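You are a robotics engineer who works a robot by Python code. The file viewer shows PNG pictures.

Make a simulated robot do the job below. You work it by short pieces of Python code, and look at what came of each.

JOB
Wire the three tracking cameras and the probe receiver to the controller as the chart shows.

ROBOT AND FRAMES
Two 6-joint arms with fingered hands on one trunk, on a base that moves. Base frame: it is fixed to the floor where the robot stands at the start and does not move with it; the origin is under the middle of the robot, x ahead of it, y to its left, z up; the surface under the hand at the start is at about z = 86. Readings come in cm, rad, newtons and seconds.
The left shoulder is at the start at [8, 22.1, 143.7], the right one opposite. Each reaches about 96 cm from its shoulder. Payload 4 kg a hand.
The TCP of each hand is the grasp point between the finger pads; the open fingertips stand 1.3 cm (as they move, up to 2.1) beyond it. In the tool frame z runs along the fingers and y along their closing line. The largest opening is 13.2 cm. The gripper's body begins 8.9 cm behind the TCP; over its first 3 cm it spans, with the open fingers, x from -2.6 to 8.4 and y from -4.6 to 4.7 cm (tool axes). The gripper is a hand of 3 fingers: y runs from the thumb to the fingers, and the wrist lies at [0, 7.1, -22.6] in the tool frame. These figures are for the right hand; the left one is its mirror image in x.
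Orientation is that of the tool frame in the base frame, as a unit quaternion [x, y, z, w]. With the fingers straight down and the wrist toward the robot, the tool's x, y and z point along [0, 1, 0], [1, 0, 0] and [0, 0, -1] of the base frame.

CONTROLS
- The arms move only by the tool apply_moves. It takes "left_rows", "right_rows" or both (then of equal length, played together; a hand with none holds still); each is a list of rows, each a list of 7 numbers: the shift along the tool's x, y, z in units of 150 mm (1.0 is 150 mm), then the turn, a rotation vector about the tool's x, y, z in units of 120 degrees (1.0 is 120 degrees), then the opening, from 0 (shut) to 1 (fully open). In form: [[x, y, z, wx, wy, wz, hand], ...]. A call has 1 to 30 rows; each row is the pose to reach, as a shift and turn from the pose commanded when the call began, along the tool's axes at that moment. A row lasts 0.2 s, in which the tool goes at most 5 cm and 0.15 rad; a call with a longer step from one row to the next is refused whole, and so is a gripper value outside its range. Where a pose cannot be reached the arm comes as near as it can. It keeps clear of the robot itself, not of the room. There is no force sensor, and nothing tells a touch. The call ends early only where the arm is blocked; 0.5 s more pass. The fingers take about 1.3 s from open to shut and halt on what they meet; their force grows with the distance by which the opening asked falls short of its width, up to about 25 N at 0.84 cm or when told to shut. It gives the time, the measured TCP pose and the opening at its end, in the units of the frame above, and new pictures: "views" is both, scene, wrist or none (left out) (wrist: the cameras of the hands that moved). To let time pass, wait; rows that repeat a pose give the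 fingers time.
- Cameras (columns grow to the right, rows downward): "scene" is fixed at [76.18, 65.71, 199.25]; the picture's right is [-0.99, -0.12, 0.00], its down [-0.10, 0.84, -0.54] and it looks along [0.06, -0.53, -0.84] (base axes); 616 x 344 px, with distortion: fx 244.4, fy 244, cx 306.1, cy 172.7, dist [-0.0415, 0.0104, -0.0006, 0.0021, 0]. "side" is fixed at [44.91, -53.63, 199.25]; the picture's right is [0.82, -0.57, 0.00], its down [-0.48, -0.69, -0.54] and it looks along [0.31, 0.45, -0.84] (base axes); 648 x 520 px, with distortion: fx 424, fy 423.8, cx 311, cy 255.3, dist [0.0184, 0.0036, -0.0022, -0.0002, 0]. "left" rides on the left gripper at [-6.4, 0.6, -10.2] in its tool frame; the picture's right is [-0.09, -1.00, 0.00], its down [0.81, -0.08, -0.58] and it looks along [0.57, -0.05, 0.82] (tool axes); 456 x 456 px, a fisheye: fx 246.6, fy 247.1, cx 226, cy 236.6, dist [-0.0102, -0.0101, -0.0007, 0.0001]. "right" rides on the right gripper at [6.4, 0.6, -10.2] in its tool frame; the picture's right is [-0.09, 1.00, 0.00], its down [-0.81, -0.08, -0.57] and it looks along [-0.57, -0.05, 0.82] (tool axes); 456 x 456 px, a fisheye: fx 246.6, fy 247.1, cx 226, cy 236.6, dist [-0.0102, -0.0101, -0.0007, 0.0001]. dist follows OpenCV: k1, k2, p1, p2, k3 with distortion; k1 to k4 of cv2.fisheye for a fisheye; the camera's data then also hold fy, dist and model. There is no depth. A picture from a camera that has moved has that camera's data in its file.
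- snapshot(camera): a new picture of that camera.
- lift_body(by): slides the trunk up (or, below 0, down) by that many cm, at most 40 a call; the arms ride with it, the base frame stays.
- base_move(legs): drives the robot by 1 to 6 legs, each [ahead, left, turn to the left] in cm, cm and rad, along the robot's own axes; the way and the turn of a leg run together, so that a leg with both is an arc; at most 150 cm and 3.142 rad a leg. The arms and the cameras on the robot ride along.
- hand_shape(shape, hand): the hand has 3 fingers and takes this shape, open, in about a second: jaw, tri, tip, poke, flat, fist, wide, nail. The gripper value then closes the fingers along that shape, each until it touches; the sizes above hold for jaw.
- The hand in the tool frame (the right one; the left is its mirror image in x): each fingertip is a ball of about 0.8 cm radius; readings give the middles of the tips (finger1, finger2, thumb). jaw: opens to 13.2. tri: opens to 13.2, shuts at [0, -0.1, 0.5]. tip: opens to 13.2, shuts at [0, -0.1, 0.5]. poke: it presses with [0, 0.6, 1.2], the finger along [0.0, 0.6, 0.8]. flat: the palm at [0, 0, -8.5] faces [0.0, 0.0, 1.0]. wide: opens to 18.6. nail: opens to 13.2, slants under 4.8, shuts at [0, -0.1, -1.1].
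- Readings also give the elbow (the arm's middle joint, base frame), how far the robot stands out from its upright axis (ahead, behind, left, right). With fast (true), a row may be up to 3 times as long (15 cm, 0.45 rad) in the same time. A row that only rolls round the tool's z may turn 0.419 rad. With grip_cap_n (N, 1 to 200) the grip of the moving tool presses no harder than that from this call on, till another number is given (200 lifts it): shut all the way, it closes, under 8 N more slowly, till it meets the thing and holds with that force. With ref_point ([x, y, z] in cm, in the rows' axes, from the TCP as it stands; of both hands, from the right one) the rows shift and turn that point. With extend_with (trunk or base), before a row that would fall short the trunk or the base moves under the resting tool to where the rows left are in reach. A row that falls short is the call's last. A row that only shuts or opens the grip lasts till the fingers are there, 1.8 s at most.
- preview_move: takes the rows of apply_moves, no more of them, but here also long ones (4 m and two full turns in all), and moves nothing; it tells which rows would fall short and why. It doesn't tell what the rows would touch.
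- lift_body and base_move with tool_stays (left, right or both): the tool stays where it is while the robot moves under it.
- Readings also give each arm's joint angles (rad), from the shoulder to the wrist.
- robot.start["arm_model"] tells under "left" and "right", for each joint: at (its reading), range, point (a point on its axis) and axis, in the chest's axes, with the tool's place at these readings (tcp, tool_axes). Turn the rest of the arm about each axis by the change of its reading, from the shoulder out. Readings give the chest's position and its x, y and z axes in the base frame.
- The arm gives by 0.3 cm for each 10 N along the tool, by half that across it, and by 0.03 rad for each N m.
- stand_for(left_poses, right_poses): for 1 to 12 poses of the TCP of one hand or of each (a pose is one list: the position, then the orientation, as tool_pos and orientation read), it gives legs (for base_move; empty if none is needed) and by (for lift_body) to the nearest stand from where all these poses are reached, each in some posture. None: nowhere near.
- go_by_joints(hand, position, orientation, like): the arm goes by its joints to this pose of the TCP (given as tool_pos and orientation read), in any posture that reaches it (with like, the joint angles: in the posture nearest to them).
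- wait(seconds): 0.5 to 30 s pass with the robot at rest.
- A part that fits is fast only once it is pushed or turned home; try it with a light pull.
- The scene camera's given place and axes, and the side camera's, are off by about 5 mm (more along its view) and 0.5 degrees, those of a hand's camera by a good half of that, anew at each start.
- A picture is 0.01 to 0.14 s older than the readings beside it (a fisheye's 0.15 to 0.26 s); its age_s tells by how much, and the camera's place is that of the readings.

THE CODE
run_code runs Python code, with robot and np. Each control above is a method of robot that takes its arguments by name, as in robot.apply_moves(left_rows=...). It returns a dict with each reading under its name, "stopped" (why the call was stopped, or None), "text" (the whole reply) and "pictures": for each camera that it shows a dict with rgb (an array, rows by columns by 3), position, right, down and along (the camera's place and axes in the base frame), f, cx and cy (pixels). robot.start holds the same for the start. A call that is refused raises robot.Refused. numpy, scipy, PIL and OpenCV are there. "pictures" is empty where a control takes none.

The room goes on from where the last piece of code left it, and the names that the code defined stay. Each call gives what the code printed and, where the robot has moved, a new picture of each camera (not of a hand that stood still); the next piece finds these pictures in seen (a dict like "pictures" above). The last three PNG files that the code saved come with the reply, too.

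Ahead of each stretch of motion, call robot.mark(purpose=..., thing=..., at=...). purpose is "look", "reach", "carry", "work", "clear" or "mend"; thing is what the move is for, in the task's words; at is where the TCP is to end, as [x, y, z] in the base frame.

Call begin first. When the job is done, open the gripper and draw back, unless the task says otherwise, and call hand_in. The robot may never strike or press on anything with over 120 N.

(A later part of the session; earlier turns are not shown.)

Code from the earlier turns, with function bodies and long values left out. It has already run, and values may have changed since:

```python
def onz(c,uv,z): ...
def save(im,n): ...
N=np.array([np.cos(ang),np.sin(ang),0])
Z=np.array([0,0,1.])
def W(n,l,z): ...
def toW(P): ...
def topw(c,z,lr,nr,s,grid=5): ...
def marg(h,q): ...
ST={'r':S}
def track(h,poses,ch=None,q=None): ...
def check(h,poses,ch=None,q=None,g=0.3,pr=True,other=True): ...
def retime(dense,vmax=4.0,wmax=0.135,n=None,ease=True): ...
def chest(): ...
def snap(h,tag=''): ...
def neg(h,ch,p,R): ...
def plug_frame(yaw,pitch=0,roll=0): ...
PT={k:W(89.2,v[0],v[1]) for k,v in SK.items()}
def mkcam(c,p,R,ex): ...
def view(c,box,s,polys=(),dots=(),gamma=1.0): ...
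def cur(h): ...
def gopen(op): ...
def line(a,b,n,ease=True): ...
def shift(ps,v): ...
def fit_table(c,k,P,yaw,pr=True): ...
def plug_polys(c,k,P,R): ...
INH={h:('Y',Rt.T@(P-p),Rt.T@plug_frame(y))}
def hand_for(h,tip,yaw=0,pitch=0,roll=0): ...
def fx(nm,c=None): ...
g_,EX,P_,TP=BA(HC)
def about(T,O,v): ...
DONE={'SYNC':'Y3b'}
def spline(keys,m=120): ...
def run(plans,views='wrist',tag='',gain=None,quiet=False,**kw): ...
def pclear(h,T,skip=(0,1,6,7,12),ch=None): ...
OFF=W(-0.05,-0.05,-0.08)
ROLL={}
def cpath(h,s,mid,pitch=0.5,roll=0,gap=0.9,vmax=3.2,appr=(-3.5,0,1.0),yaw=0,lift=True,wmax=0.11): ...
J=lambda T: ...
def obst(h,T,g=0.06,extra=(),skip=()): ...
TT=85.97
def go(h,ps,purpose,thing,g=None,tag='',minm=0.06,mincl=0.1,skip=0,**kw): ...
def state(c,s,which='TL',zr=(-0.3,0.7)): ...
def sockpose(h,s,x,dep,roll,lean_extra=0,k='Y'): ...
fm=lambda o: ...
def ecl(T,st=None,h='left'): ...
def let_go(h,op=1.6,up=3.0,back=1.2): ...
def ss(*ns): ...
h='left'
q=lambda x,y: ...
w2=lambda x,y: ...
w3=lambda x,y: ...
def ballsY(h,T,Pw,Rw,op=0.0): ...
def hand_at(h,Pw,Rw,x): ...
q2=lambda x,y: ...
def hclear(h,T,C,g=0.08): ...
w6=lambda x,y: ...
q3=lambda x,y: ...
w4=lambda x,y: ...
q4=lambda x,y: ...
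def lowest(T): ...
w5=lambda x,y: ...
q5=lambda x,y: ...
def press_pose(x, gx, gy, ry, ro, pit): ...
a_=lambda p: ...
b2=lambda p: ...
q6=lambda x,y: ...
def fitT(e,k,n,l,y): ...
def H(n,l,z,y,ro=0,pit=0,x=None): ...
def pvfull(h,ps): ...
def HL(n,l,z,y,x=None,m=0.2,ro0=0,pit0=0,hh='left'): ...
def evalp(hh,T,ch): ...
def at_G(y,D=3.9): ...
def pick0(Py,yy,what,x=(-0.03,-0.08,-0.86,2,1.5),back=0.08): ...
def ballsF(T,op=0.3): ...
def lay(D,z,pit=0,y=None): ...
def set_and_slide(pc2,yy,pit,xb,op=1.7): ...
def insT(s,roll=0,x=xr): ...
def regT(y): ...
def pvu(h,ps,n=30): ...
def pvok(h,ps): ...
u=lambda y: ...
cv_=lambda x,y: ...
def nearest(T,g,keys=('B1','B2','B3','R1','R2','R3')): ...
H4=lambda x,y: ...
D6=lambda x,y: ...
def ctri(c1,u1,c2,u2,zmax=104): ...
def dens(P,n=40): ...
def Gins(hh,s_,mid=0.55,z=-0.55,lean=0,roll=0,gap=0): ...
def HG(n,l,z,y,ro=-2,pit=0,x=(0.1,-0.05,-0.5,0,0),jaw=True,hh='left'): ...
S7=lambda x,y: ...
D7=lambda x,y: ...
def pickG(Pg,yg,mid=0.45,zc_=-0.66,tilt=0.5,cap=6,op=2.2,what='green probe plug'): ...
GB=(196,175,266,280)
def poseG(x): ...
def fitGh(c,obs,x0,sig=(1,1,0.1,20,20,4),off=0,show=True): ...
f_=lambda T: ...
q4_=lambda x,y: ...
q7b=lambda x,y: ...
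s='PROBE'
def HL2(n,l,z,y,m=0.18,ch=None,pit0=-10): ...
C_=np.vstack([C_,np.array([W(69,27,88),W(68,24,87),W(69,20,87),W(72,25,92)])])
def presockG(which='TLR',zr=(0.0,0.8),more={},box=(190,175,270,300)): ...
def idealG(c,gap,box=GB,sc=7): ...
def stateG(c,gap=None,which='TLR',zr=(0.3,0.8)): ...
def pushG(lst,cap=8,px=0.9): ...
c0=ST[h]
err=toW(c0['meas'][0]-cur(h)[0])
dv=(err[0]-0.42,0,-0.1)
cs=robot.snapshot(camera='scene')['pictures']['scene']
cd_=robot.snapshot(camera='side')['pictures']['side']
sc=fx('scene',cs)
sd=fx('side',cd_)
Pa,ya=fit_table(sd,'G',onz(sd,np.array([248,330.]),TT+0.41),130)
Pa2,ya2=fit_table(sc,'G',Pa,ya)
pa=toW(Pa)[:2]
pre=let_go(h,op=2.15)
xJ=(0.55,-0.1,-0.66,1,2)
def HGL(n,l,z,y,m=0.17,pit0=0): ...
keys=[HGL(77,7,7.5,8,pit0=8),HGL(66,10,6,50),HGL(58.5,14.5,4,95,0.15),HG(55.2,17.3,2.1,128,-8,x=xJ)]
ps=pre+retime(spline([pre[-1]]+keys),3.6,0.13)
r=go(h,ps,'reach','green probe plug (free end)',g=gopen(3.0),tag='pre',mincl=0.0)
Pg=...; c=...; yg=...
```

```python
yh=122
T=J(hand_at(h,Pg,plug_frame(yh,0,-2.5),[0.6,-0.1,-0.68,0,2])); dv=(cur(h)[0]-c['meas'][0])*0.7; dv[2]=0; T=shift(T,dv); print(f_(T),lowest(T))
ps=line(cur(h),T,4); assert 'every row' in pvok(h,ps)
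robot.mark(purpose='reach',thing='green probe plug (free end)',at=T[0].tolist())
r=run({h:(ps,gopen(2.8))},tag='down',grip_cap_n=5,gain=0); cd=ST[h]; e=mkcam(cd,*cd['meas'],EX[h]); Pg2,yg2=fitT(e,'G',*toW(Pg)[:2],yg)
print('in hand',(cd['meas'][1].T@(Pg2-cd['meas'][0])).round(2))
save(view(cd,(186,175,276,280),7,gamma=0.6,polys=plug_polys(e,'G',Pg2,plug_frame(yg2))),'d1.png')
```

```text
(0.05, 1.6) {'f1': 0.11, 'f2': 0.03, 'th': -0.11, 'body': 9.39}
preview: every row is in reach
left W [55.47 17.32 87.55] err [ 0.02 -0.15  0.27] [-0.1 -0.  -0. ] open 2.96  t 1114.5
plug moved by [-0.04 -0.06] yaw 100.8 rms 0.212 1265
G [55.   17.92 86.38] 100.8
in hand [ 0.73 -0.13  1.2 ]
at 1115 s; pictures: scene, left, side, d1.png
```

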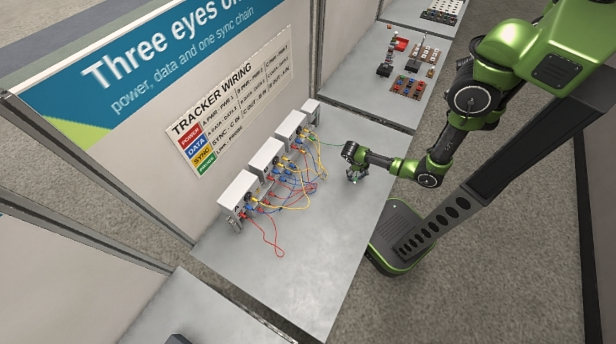

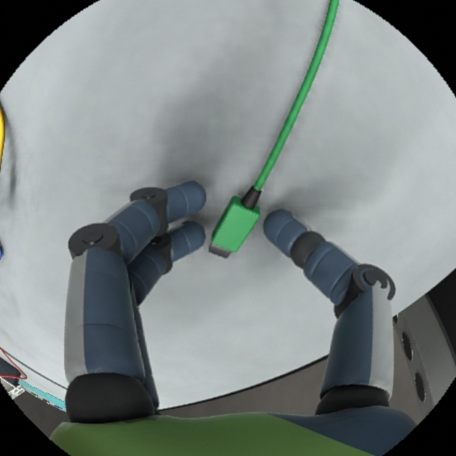

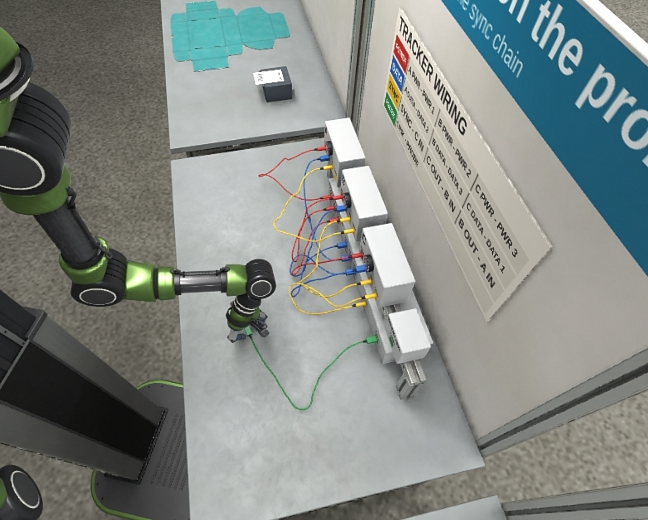

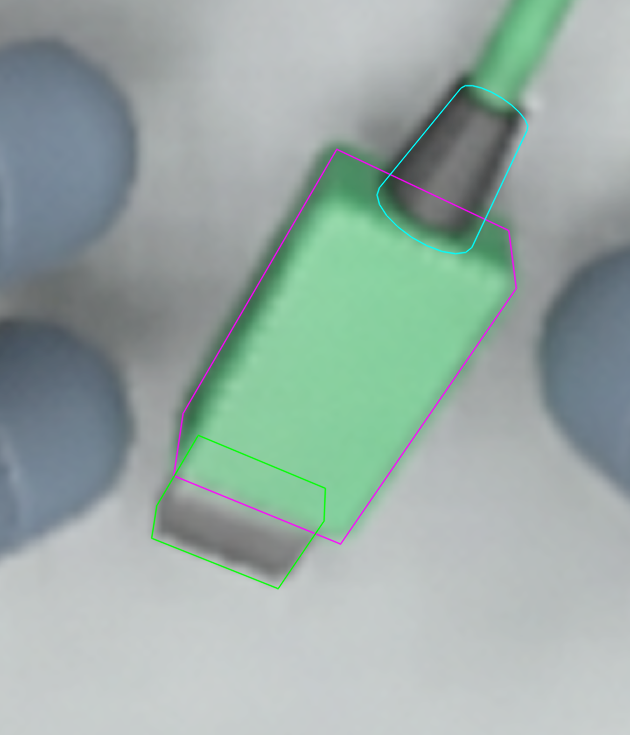

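```python
print(cd['tips'].round(2).tolist(),ST['r']['left_joint angles'],ST['r']['chest position'])
fw=cur(h)[1][:,0].copy(); fw[2]=0; fw/=np.linalg.norm(fw); T1=shift(cur(h),fw*0.1-Z*0.03)
r=run({h:([T1]*2,None)},views='none',gain=0,grip_cap_n=5)
r=run({h:([T1]*3,0)},tag='shut',grip_cap_n=5,gain=0); cg=ST[h]
save(view(cg,GB,7,gamma=0.6),'d1.png')
```

```text
[[-1.14, 2.21, 0.54], [1.26, 2.2, 0.59], [0.02, -2.32, 0.35]] [0.367, -0.208, 0.0, 1.599, 0.361, -1.944, 0.66] [16.26, -1.86, 157.53]
left W [55.44 17.28 87.44] err [ 0.04 -0.27  0.19] [-0.3  0.2  0. ] open 2.84  t 1115.1
left W [55.26 17.39 87.56] err [-0.14 -0.16  0.31] [-0.1  0.1 -0.2] open 1.38 [[-1.16, 1.16, 0.46], [1.14, 1.46, 0.43], [0.0, -1.59, 0.46]] t 1116.7
at 1117 s; pictures: scene, left, side, d1.png
```

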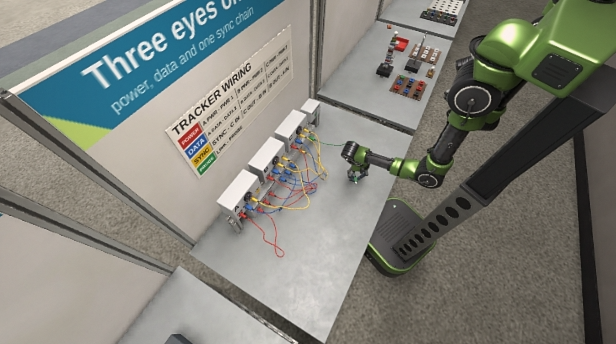

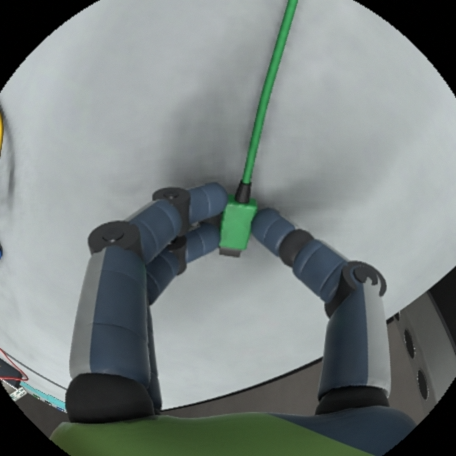

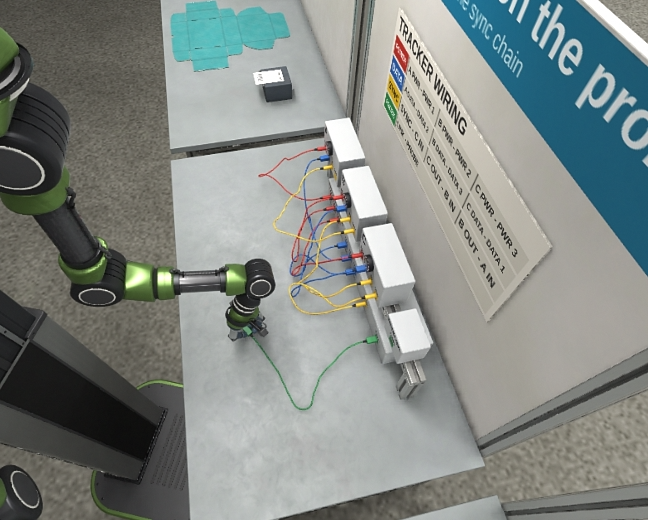

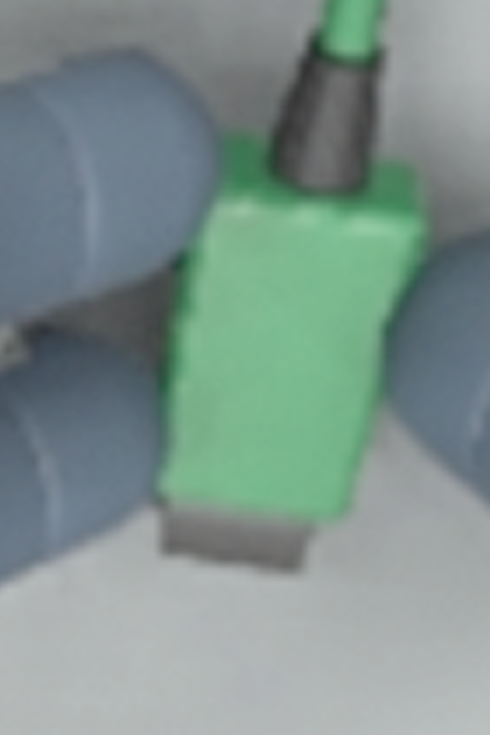

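```python
xG=fitGh(cg,dict(bl=(221,134),br=(416,165),rr=(427,228),rl=(208,200),fr=(346,520),fl=(160,499),pr=(301,573),pl=(161,556)),[0.5,-0.2,1.1,-3,2,2],sig=(1,1,0.04,20,3,4)); INH[h]=('G',*poseG(xG))
Rw=cg['meas'][1]@INH[h][2]; print('world pitch/roll',np.degrees(np.arcsin(Rw[2,:2])),toW(cg['meas'][0]+cg['meas'][1]@INH[h][1])[2]-TT)
```

```text
in hand mid 0.44 y -0.20 z 1.02 yaw -3.9 tilt 4.3 roll 0.6 res [-0.3  0.7 -0.4  0.6 -0.8 -0.1  1.3 -0.6 -0.7 -0.4  0.1 -0.8  0.3  0.2
  0.5  0.1]
world pitch/roll [-2.14524811 -1.60458435] 0.5819242315991602
at 1117 s; pictures: d2.png
```

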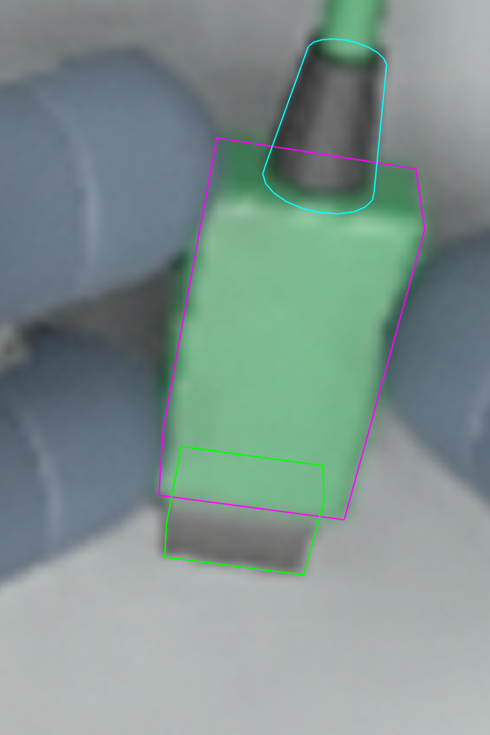

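```python
s='LINK'; ROLL[s]=0
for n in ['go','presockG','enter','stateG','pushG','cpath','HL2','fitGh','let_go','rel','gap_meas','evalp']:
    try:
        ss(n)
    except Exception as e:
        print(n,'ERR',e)
print(h, INH[h])
```

```text
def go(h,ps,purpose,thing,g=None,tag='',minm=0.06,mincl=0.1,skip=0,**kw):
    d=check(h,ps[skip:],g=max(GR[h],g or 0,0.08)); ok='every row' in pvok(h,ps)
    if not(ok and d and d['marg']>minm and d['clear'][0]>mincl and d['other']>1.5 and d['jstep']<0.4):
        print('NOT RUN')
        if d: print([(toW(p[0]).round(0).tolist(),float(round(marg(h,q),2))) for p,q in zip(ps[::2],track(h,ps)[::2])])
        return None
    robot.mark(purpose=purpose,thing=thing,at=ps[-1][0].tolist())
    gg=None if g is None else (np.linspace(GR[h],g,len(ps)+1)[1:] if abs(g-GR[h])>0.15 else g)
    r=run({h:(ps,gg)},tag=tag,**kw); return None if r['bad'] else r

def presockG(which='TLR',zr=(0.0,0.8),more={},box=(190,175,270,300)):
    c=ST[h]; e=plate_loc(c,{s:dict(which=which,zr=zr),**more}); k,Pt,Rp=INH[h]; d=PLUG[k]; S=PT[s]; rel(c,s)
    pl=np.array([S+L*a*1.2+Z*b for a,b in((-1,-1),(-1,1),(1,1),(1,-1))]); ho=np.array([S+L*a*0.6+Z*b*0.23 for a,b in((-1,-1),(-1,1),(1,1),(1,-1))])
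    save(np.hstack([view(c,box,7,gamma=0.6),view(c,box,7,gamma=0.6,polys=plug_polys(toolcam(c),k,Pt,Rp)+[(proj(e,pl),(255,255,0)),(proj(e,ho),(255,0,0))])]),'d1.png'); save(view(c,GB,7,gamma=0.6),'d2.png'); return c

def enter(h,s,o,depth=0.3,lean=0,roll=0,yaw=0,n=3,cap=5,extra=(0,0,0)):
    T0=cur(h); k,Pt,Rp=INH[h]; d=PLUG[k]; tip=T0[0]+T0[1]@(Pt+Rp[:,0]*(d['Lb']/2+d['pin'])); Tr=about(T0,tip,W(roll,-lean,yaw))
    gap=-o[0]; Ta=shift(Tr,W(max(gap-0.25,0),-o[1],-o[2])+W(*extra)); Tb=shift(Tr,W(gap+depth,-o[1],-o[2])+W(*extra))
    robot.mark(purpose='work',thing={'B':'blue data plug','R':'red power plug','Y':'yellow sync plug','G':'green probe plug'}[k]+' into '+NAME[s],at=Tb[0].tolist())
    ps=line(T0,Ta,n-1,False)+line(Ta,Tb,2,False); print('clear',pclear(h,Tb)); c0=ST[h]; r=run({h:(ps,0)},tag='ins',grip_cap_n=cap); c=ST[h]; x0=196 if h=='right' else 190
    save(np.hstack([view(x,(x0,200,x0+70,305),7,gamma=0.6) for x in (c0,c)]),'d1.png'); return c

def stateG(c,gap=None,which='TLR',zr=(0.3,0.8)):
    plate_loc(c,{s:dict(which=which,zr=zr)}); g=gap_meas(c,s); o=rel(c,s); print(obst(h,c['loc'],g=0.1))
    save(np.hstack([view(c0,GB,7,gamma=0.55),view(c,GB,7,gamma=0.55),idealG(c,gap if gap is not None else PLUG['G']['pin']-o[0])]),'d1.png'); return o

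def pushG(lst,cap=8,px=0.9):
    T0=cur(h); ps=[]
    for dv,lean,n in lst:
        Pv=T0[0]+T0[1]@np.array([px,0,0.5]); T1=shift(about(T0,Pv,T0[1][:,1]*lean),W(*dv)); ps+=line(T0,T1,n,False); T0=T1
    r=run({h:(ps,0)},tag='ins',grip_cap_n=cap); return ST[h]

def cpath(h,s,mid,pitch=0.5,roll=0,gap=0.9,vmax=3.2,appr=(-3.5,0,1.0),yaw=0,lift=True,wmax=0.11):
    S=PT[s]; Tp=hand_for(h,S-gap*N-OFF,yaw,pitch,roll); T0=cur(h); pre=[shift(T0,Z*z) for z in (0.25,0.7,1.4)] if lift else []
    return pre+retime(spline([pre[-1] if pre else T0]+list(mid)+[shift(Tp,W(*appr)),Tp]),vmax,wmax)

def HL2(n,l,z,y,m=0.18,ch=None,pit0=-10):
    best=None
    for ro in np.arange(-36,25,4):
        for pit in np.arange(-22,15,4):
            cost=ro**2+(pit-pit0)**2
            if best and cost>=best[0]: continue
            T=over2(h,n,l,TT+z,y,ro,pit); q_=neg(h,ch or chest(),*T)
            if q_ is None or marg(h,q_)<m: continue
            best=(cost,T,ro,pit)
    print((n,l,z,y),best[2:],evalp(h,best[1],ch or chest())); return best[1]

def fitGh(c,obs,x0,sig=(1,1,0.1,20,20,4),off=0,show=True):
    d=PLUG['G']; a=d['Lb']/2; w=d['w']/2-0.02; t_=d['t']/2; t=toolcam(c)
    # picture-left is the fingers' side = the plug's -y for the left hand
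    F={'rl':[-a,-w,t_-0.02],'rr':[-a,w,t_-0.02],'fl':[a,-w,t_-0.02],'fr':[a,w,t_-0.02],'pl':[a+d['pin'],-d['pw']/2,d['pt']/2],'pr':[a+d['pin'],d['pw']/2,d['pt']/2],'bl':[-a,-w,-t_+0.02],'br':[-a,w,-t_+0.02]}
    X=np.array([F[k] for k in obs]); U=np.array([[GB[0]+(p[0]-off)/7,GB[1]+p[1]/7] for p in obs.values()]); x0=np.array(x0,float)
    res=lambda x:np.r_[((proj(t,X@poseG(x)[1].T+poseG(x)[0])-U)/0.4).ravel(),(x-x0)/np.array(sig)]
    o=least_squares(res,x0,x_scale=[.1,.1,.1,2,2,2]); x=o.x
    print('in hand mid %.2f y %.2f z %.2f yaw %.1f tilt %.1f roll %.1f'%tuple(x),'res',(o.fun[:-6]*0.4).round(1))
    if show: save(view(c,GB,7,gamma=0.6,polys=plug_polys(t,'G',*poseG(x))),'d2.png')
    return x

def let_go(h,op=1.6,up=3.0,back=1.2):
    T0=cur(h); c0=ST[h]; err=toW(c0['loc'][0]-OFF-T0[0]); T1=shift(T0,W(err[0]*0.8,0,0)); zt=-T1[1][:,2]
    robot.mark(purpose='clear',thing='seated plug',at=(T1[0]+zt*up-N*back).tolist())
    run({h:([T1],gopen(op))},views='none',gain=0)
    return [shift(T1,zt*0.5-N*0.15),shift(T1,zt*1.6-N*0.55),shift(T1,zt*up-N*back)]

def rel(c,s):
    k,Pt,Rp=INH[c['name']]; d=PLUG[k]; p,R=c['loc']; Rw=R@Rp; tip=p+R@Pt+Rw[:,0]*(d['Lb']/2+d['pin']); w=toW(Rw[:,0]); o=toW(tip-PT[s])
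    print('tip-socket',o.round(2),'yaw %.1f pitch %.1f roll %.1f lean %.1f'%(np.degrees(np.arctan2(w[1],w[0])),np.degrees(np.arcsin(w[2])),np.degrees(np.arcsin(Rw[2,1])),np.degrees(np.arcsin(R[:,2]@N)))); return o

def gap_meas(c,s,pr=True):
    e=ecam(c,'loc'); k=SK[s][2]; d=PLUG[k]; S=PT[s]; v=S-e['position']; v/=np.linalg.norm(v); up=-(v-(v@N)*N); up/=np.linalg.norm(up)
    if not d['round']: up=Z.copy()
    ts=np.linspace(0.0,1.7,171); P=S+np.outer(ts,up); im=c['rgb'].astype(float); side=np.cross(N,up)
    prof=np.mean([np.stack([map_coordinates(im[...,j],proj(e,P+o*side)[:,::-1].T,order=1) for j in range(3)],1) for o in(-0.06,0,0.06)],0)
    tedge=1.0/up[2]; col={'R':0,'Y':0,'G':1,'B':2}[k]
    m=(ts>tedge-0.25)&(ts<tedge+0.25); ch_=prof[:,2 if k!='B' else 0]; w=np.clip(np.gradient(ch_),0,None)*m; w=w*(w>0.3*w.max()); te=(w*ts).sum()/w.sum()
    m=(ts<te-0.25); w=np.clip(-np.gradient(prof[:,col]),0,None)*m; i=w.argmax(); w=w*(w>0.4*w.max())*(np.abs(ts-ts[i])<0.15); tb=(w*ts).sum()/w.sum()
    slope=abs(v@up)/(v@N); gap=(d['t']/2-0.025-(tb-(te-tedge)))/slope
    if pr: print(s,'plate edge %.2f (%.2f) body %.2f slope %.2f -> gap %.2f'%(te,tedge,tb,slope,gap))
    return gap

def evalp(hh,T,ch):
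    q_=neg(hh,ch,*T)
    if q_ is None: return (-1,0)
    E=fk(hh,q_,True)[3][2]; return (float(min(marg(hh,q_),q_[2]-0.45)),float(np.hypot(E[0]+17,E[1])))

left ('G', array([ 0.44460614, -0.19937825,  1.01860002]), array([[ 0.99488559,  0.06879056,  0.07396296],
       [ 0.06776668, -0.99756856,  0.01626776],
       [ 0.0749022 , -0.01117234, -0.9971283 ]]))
at 1117 s; pictures: none, as the robot has not moved
```

```python
c_before=ST[h]
cu=cur(h); T0=(cu[0]+Z*0.2,cu[1])
ps=[shift(about(T0,T0[0],T0[1][:,0]*ro),Z*z) for z,ro in ((0.35,-1),(0.95,-4),(1.8,-8))]
print([ (toW(p[0]).round(2).tolist(), round(evalp(h,p,chest())[0],3)) for p in ps])
mid=[HL2(57,12,5,100),HL2(62,4,11,55),HL2(72,-1,16.5,15)]
r=go(h,ps,'carry','green probe plug to LINK',tag='lift',grip_cap_n=6,mincl=-0.5,minm=0.02,gain=0)
c=ST[h]
save(np.hstack([view(c_before,GB,7,gamma=0.6),view(c,GB,7,gamma=0.6)]),'d1.png')
```

```text
[([55.4, 17.55, 87.8], 0.056), ([55.4, 17.55, 88.4], 0.085), ([55.4, 17.55, 89.25], 0.126)]
(57, 12, 5, 100) (np.int64(-16), np.int64(-14)) (0.1861151840700881, 25.49878328594638)
(62, 4, 11, 55) (np.int64(-32), np.int64(2)) (0.1858888939969341, 29.418150714358184)
(72, -1, 16.5, 15) (np.int64(-28), np.int64(14)) (0.20143135216099983, 35.057776189318304)
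left {'n': 3, 'marg': np.float64(0.06), 'at': 0, 'jstep': np.float64(0.07), 'clear': (0.2, 8, 12), 'cat': 0, 'other': np.float64(28.5), 'qend': [0.31, -0.29, 1.75, 0.3, -1.88, 0.71]}
preview: every row is in reach
left W [55.44 17.54 89.38] err [ 0.05 -0.01  0.13] [-0.1 -0.1  0. ] open 1.47 [[-1.16, 1.16, 0.46], [1.14, 1.46, 0.43], [0.02, -1.58, 0.33]] t 1117.9
at 1118 s; pictures: scene, left, side, d1.png
```

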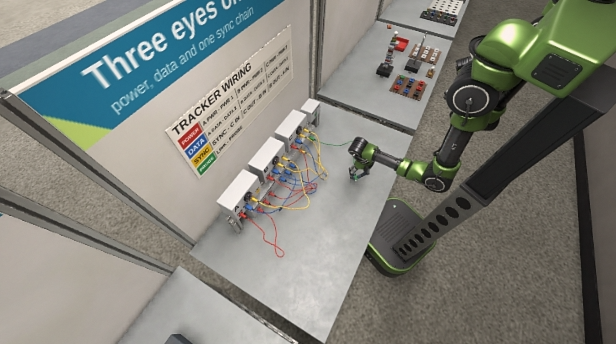

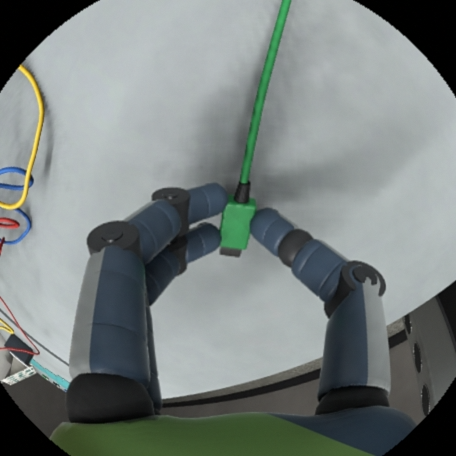

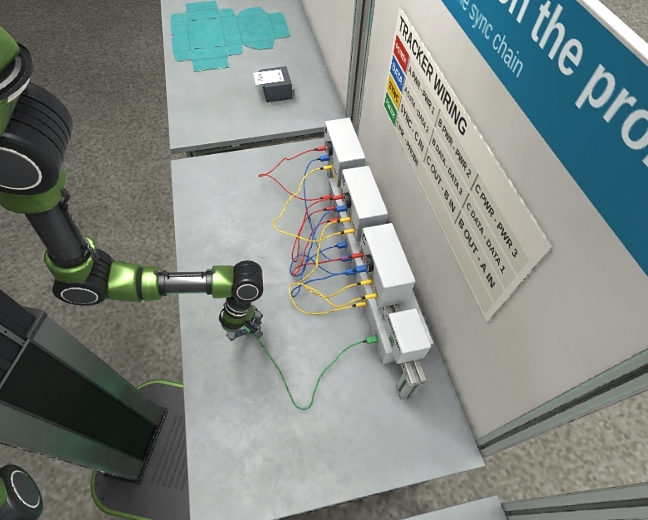

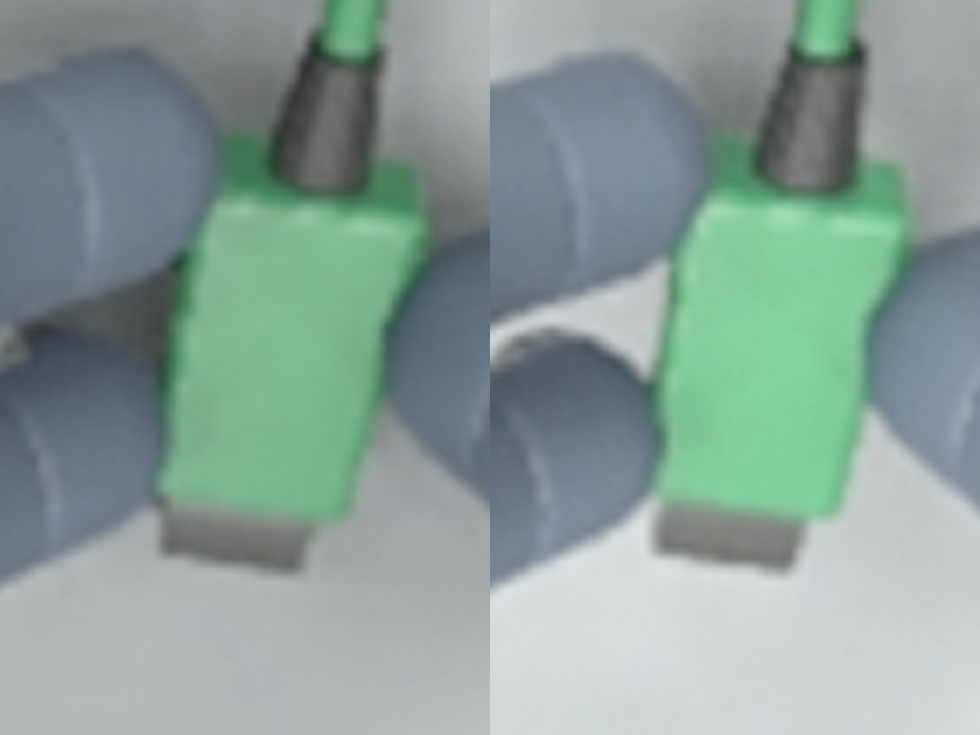

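```python
c0=ST[h]
full=cpath(h,s,mid,pitch=5,roll=0,gap=0.8,lift=False,vmax=2.6,wmax=0.09)
print(len(full)); 
tr=track(h,full)
for i,(p,q) in enumerate(zip(full,tr)):
    w=toW(p[1][:,0]); print(i,toW(p[0]).round(1),'yaw %.0f'%np.degrees(np.arctan2(w[1],w[0])),'marg %.2f'%marg(h,q))
print(check(h,full,g=0.1)); print(obst(h,full[-1],g=0.1))
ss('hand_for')
```

```text
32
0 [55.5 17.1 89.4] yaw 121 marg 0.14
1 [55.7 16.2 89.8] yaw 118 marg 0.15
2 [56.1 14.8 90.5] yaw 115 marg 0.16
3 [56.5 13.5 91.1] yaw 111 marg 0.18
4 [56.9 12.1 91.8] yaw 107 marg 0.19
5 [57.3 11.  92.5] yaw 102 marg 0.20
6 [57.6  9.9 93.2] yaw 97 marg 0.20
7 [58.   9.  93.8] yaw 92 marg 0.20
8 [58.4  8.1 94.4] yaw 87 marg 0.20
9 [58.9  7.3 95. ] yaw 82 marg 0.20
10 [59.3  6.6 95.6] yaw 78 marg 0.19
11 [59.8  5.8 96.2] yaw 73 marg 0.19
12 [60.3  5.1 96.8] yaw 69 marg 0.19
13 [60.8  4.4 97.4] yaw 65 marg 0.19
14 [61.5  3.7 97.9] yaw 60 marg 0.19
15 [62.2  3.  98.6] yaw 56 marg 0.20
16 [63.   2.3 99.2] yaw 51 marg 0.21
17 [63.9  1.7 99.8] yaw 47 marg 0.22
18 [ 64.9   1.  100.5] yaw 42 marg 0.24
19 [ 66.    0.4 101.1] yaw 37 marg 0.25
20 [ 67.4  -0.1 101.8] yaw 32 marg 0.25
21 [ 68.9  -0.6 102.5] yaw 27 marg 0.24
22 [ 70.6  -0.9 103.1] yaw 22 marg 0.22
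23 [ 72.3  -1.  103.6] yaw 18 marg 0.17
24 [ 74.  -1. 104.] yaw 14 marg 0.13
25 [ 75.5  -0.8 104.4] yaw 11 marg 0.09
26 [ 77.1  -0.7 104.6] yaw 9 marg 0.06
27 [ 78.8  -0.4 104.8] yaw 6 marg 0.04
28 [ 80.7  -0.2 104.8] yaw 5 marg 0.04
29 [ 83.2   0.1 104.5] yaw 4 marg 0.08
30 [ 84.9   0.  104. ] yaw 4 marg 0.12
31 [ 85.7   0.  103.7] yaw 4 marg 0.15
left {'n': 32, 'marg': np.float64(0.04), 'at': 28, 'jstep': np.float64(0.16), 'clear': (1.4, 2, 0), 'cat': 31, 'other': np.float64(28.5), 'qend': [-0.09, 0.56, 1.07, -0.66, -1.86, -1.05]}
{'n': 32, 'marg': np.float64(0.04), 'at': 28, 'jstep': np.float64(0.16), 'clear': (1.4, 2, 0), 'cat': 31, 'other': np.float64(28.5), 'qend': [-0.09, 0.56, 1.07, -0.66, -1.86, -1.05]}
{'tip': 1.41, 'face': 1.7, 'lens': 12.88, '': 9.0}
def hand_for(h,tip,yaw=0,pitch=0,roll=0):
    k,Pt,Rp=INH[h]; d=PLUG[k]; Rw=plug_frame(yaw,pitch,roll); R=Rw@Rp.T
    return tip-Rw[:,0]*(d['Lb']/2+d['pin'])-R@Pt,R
at 1118 s; pictures: none, as the robot has not moved
```

```python
Tp=full[-1]
print('TT',TT, 'end', toW(Tp[0]))
k4=HL2(79.5,-0.6,17.0,6,m=0.16,pit0=10)
k3=HL2(72,-1,15.5,18,m=0.2,pit0=10)
mid2=[mid[0],mid[1],k3,k4]
def mk(mid2,appr=(-2.0,0,0.3),pitch=5):
    full=cpath(h,s,mid2,pitch=pitch,roll=0,gap=0.8,lift=False,vmax=2.6,wmax=0.09,appr=appr)
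    tr=track(h,full)
    for i,(p,q) in enumerate(zip(full,tr)):
        w=toW(p[1][:,0]); 
        if i>=12: print(i,toW(p[0]).round(1),'yaw %.0f'%np.degrees(np.arctan2(w[1],w[0])),'marg %.2f'%marg(h,q),q.round(2))
    return full
full=mk(mid2)
```

```text
TT 85.97 end [ 85.66703225   0.00136924 103.6964897 ]
(79.5, -0.6, 17.0, 6) (np.int64(-16), np.int64(14)) (0.17149382438477367, 41.79272831365586)
(72, -1, 15.5, 18) (np.int64(-28), np.int64(14)) (0.2102561994218357, 34.87810095676154)
12 [60.   5.3 96.7] yaw 70 marg 0.20 [-0.12 -0.31  1.96  0.06 -1.81  0.21]
13 [60.6  4.6 97.2] yaw 66 marg 0.20 [-0.15 -0.3   1.97  0.01 -1.81  0.16]
14 [61.2  3.9 97.8] yaw 62 marg 0.19 [-0.18 -0.28  1.97 -0.04 -1.82  0.1 ]
15 [62.   3.2 98.3] yaw 57 marg 0.19 [-0.2  -0.26  1.96 -0.08 -1.82  0.03]
16 [62.8  2.6 98.9] yaw 53 marg 0.18 [-0.21 -0.24  1.96 -0.13 -1.82 -0.04]
17 [63.8  1.9 99.4] yaw 48 marg 0.18 [-0.21 -0.22  1.95 -0.17 -1.82 -0.12]
18 [ 64.8   1.2 100. ] yaw 43 marg 0.18 [-0.21 -0.19  1.94 -0.2  -1.82 -0.22]
19 [ 66.1   0.6 100.5] yaw 39 marg 0.19 [-0.2  -0.16  1.92 -0.24 -1.82 -0.31]
20 [ 67.5  -0.  101.1] yaw 34 marg 0.19 [-0.19 -0.12  1.9  -0.27 -1.82 -0.42]
21 [ 69.1  -0.5 101.7] yaw 29 marg 0.20 [-0.18 -0.08  1.88 -0.3  -1.81 -0.52]
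22 [ 71.1  -1.  102.3] yaw 24 marg 0.21 [-0.16 -0.03  1.84 -0.33 -1.8  -0.63]
23 [ 73.6  -1.1 102.9] yaw 19 marg 0.22 [-0.13  0.03  1.79 -0.37 -1.78 -0.74]
24 [ 76.   -1.  103.4] yaw 16 marg 0.22 [-0.12  0.1   1.73 -0.41 -1.79 -0.82]
25 [ 78.1  -0.7 103.7] yaw 12 marg 0.19 [-0.11  0.18  1.64 -0.47 -1.82 -0.89]
26 [ 79.5  -0.5 103.9] yaw 10 marg 0.15 [-0.11  0.26  1.55 -0.52 -1.85 -0.95]
27 [ 80.6  -0.3 104. ] yaw 8 marg 0.12 [-0.11  0.33  1.46 -0.57 -1.89 -1.  ]
28 [ 81.8  -0.2 104. ] yaw 6 marg 0.10 [-0.11  0.4   1.35 -0.62 -1.91 -1.04]
29 [ 83.2  -0.  104. ] yaw 4 marg 0.09 [-0.11  0.48  1.21 -0.66 -1.91 -1.07]
30 [ 84.9   0.  103.8] yaw 4 marg 0.13 [-0.1   0.54  1.1  -0.67 -1.88 -1.06]
31 [ 85.7   0.  103.7] yaw 4 marg 0.15 [-0.09  0.56  1.07 -0.66 -1.86 -1.05]
at 1118 s; pictures: none, as the robot has not moved
```

```python
c0=ST[h]
r=go(h,full[:19],'carry','green probe plug to LINK',tag='carry',grip_cap_n=6,mincl=-0.5,minm=0.05,gain=0)
c=ST[h]
save(np.hstack([view(c0,GB,7,gamma=0.6),view(c,GB,7,gamma=0.6)]),'d1.png')
```

```text
left {'n': 19, 'marg': np.float64(0.14), 'at': 0, 'jstep': np.float64(0.09), 'clear': (1.7, 8, 12), 'cat': 0, 'other': np.float64(28.5), 'qend': [-0.21, -0.19, 1.94, -0.2, -1.82, -0.22]}
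preview: every row is in reach
left W [ 64.96   1.28 100.  ] err [0.12 0.05 0.04] [ 0.1 -0.1  0.1] open 1.47 [[-1.16, 1.16, 0.46], [1.14, 1.46, 0.43], [0.02, -1.58, 0.33]] t 1122.4
at 1122 s; pictures: scene, left, side, d1.png
```

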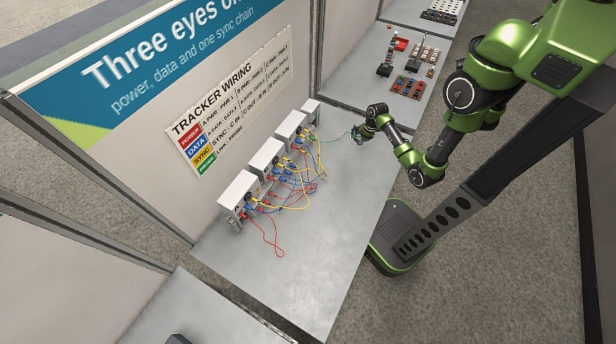

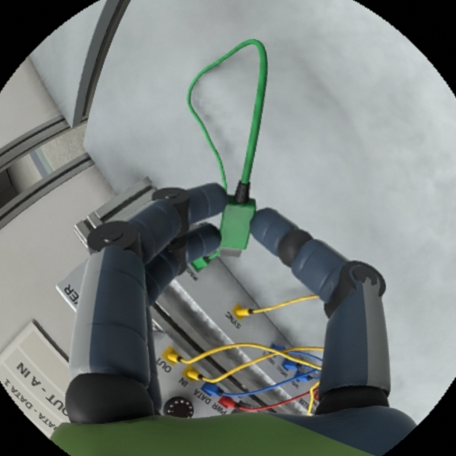

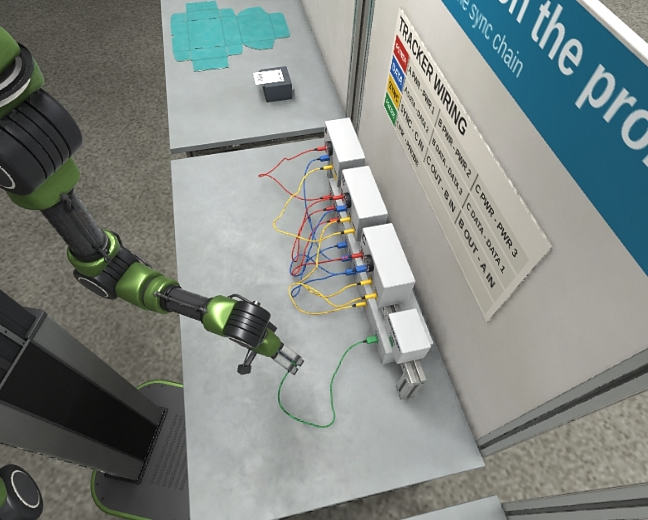

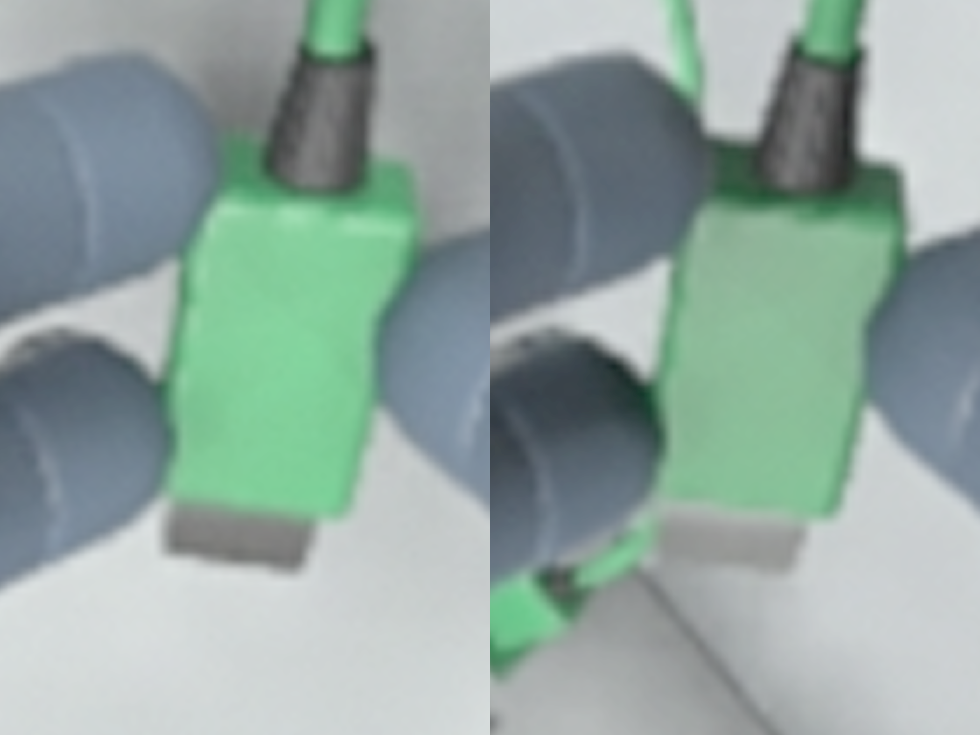

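```python
for pit in (0,2,3,5):
    Tp=hand_for(h,PT[s]-0.8*N-OFF,0,pit,0); Th=hand_for(h,PT[s]+0.84*N-OFF,0,pit,0)
    print(pit,'lean %.1f'%np.degrees(np.arcsin(Tp[1][:,2]@N)),evalp(h,Tp,chest()),evalp(h,Th,chest()),obst(h,(Th[0]+OFF,Th[1]),g=0.1), obst(h,Th,g=0.1))
print(toW(OFF)); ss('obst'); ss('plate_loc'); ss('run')
```

```text
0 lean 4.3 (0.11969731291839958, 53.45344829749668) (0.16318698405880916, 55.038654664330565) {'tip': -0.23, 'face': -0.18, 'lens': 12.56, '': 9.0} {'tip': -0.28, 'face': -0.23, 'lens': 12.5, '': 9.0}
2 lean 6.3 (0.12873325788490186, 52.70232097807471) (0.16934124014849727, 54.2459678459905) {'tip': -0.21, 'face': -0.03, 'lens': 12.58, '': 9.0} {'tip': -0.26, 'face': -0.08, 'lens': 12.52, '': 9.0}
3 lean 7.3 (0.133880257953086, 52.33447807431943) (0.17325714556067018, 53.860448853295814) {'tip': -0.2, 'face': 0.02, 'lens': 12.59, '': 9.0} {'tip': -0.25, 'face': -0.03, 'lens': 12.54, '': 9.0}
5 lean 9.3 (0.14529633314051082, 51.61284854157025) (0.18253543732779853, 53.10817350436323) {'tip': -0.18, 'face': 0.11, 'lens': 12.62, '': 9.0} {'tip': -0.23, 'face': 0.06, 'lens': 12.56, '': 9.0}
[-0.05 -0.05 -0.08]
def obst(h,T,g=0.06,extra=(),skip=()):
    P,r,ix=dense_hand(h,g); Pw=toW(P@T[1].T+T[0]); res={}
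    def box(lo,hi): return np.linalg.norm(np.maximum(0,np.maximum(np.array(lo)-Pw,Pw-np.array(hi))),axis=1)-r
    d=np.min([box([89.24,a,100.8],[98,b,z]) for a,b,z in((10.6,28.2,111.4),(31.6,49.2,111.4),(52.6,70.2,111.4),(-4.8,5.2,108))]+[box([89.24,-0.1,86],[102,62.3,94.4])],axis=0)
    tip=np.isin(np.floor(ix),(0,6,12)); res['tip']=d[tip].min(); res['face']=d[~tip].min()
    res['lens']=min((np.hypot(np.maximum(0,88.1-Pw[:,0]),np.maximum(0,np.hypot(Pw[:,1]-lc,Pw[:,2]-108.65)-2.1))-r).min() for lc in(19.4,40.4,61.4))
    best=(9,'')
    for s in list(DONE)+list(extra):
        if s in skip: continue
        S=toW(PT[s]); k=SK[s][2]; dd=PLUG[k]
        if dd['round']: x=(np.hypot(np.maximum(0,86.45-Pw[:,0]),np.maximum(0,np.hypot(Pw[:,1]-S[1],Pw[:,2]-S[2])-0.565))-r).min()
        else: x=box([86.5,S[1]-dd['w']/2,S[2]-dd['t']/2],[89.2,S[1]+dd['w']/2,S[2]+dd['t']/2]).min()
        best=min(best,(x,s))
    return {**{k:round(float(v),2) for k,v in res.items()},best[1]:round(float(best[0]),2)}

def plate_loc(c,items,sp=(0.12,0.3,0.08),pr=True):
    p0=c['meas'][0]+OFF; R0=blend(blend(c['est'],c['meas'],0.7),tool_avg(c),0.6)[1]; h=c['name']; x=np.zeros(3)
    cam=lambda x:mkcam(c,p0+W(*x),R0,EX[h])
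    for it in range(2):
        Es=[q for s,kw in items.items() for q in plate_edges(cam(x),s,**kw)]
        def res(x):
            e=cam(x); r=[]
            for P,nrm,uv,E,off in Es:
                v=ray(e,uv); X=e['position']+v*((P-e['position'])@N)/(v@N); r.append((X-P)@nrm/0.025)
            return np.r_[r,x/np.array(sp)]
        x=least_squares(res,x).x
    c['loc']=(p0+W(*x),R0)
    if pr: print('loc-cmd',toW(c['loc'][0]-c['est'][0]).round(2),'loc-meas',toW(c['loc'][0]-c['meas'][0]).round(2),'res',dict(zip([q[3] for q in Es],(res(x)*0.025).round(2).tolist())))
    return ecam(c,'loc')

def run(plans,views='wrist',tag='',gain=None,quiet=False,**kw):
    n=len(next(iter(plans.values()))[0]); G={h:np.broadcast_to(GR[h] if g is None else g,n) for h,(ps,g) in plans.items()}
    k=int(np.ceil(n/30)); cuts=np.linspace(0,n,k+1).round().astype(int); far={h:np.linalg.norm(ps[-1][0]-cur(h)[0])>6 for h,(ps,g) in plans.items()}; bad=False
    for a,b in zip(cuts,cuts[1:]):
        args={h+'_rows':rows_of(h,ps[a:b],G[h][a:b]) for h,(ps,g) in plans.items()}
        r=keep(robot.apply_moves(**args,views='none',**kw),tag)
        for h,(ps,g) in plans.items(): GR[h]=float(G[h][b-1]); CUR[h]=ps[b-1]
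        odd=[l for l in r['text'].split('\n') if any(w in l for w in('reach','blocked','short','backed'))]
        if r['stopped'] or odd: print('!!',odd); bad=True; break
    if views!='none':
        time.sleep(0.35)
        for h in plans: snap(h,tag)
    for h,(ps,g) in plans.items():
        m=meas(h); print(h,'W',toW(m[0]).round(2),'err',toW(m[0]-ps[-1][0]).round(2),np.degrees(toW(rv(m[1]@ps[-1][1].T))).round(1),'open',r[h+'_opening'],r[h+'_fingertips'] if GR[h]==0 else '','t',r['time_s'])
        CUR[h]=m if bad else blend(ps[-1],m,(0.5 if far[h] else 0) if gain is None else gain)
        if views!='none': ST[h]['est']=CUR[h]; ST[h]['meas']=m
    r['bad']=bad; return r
at 1122 s; pictures: none, as the robot has not moved
```

```python
c0=ST[h]
k4=HL2(79.5,-0.6,17.2,5,m=0.17,pit0=10)
ps=cpath(h,s,[k3,k4],pitch=4,roll=0,gap=0.9,lift=False,vmax=2.4,wmax=0.09,appr=(-2.0,0,0.2))
tr=track(h,ps)
print([(toW(p[0]).round(1).tolist(),round(float(marg(h,q)),2)) for p,q in zip(ps,tr)])
print([min(obst(h,p,g=0.1).values()) for p in ps])
r=go(h,ps,'carry','green probe plug to LINK',tag='carry',grip_cap_n=6,mincl=0.3,minm=0.06)
if r: c=presockG()
```

```text
(79.5, -0.6, 17.2, 5) (np.int64(-16), np.int64(14)) (0.1748314143112566, 41.75185839848134)
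[([65.3, 1.0, 100.1], 0.18), ([66.3, 0.6, 100.5], 0.18), ([67.6, 0.0, 101.0], 0.18), ([69.1, -0.5, 101.6], 0.19), ([70.8, -0.9, 102.1], 0.21), ([72.8, -1.1, 102.8], 0.22), ([74.9, -1.1, 103.4], 0.23), ([77.0, -0.8, 103.8], 0.21), ([78.7, -0.6, 104.0], 0.18), ([79.9, -0.4, 104.1], 0.14), ([80.9, -0.3, 104.1], 0.11), ([82.0, -0.1, 104.1], 0.09), ([83.4, -0.0, 104.0], 0.09), ([84.9, 0.0, 103.8], 0.12), ([85.6, 0.0, 103.7], 0.14)]
[9.0, 9.0, 9.0, 9.0, 9.0, 9.0, 9.0, 9.0, 8.37, 7.18, 6.14, 5.09, 3.69, 2.16, 1.5]
left {'n': 15, 'marg': np.float64(0.09), 'at': 12, 'jstep': np.float64(0.15), 'clear': (1.5, 2, 0), 'cat': 14, 'other': np.float64(29.7), 'qend': [-0.09, 0.57, 1.06, -0.66, -1.87, -1.06]}
preview: every row is in reach
left W [ 85.54   0.03 103.69] err [-0.04  0.03 -0.06] [ 0.2 -0.1 -0.1] open 1.35 [[-1.16, 1.16, 0.46], [1.15, 1.27, 0.56], [0.03, -1.74, 0.41]] t 1125.9
loc-cmd [ 0.   -0.31 -0.09] loc-meas [ 0.02 -0.33 -0.06] res {'T': -0.0, 'L': 0.01, 'R': 0.01}
tip-socket [-0.87 -0.25 -0.04] yaw -0.1 pitch 4.0 roll 0.1 lean 8.3
at 1126 s; pictures: scene, left, side, d1.png, d2.png
```

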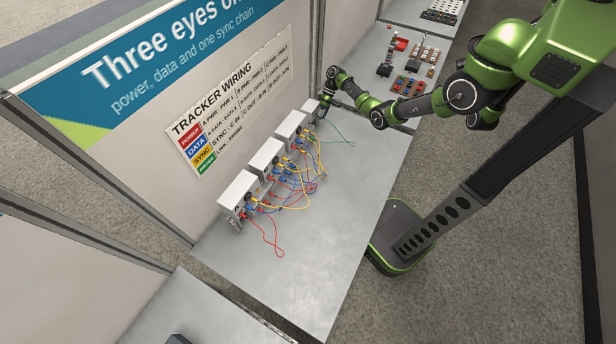

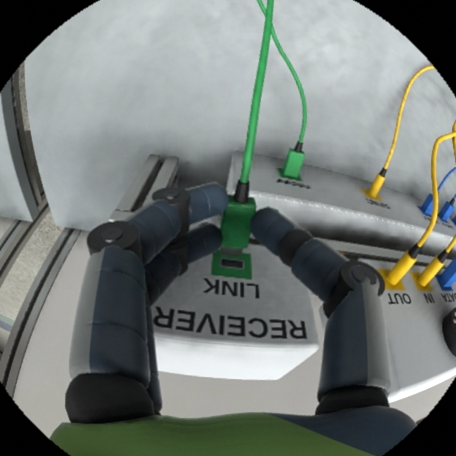

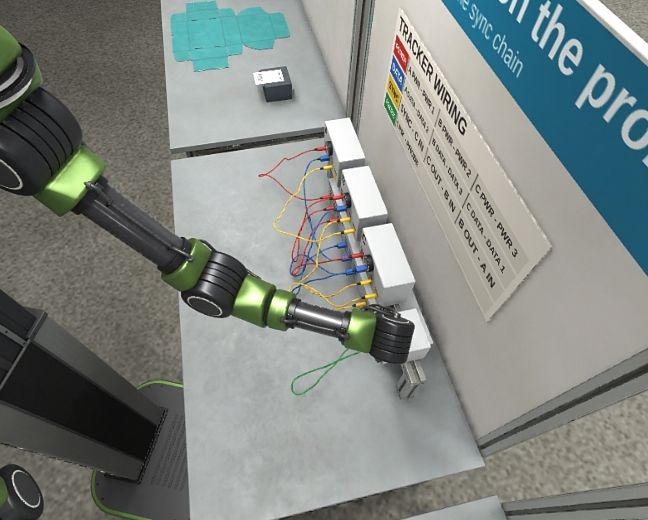

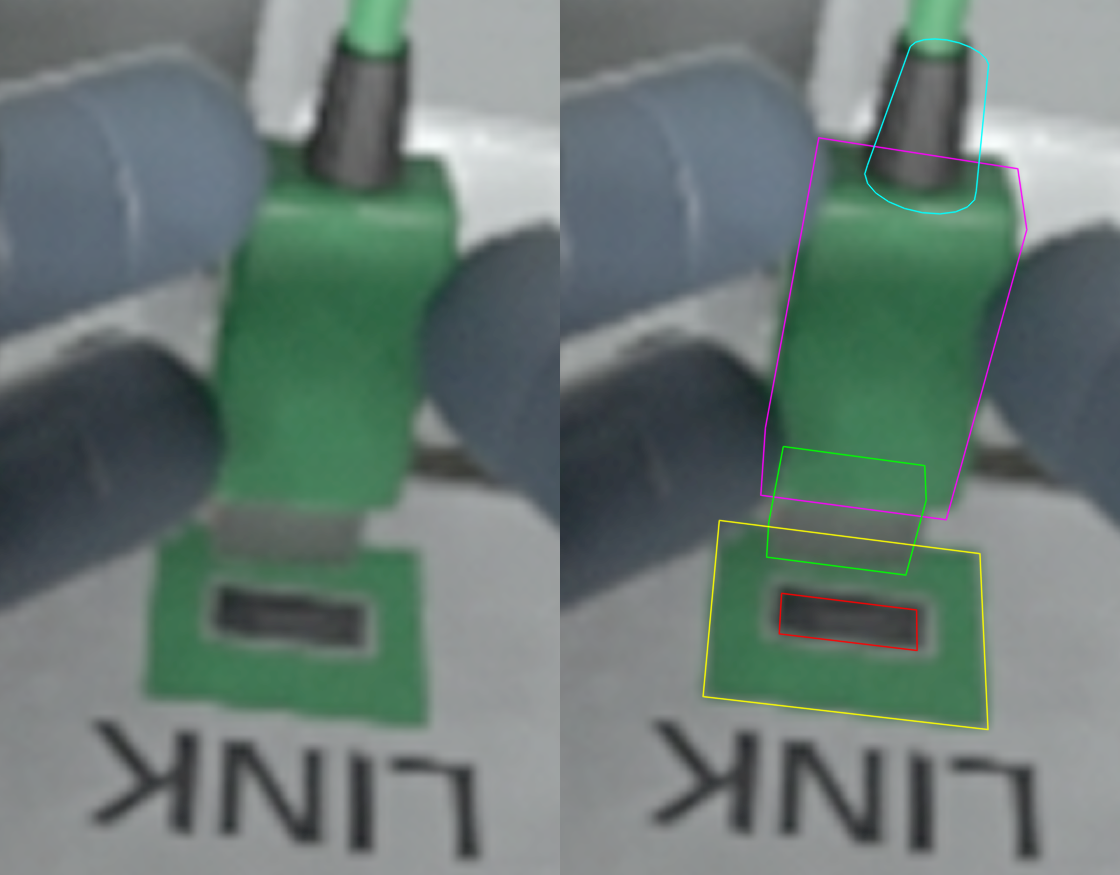

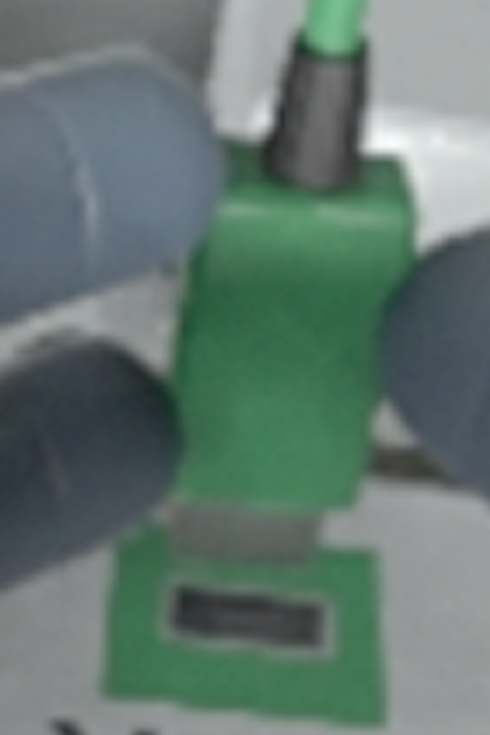

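```python
print(xG)
c2=snap(h,'pre') if False else c
from PIL import Image, ImageDraw
im=view(c,GB,14,gamma=0.6)
I=Image.fromarray(np.asarray(im).astype(np.uint8)); d=ImageDraw.Draw(I)
for x in range(0,980,100): d.line([(x,0),(x,12)],fill=(255,255,0)); d.text((x+2,12),str(x//2),fill=(255,0,0))
for y in range(0,1470,100): d.line([(0,y),(12,y)],fill=(255,255,0)); d.text((14,y),str(y//2),fill=(255,0,0))
save(np.array(I),'d1.png')
x1=fitGh(c,dict(br=(404,157),rr=(413,217),fr=(357,508),fl=(173,497),pr=(317,567),pl=(172,555)),xG,sig=(1,1,0.04,20,10,10))
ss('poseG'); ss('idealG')
```

```text
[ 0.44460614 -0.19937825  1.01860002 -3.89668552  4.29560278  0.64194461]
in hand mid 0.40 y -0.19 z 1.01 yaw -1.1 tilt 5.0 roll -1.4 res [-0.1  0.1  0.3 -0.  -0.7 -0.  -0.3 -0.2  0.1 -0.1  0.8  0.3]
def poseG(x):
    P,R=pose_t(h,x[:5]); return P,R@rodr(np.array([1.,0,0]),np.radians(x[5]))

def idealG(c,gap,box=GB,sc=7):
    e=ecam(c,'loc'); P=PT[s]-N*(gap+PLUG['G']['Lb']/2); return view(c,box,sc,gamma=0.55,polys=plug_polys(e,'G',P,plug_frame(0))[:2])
at 1126 s; pictures: d1.png, d2.png
```

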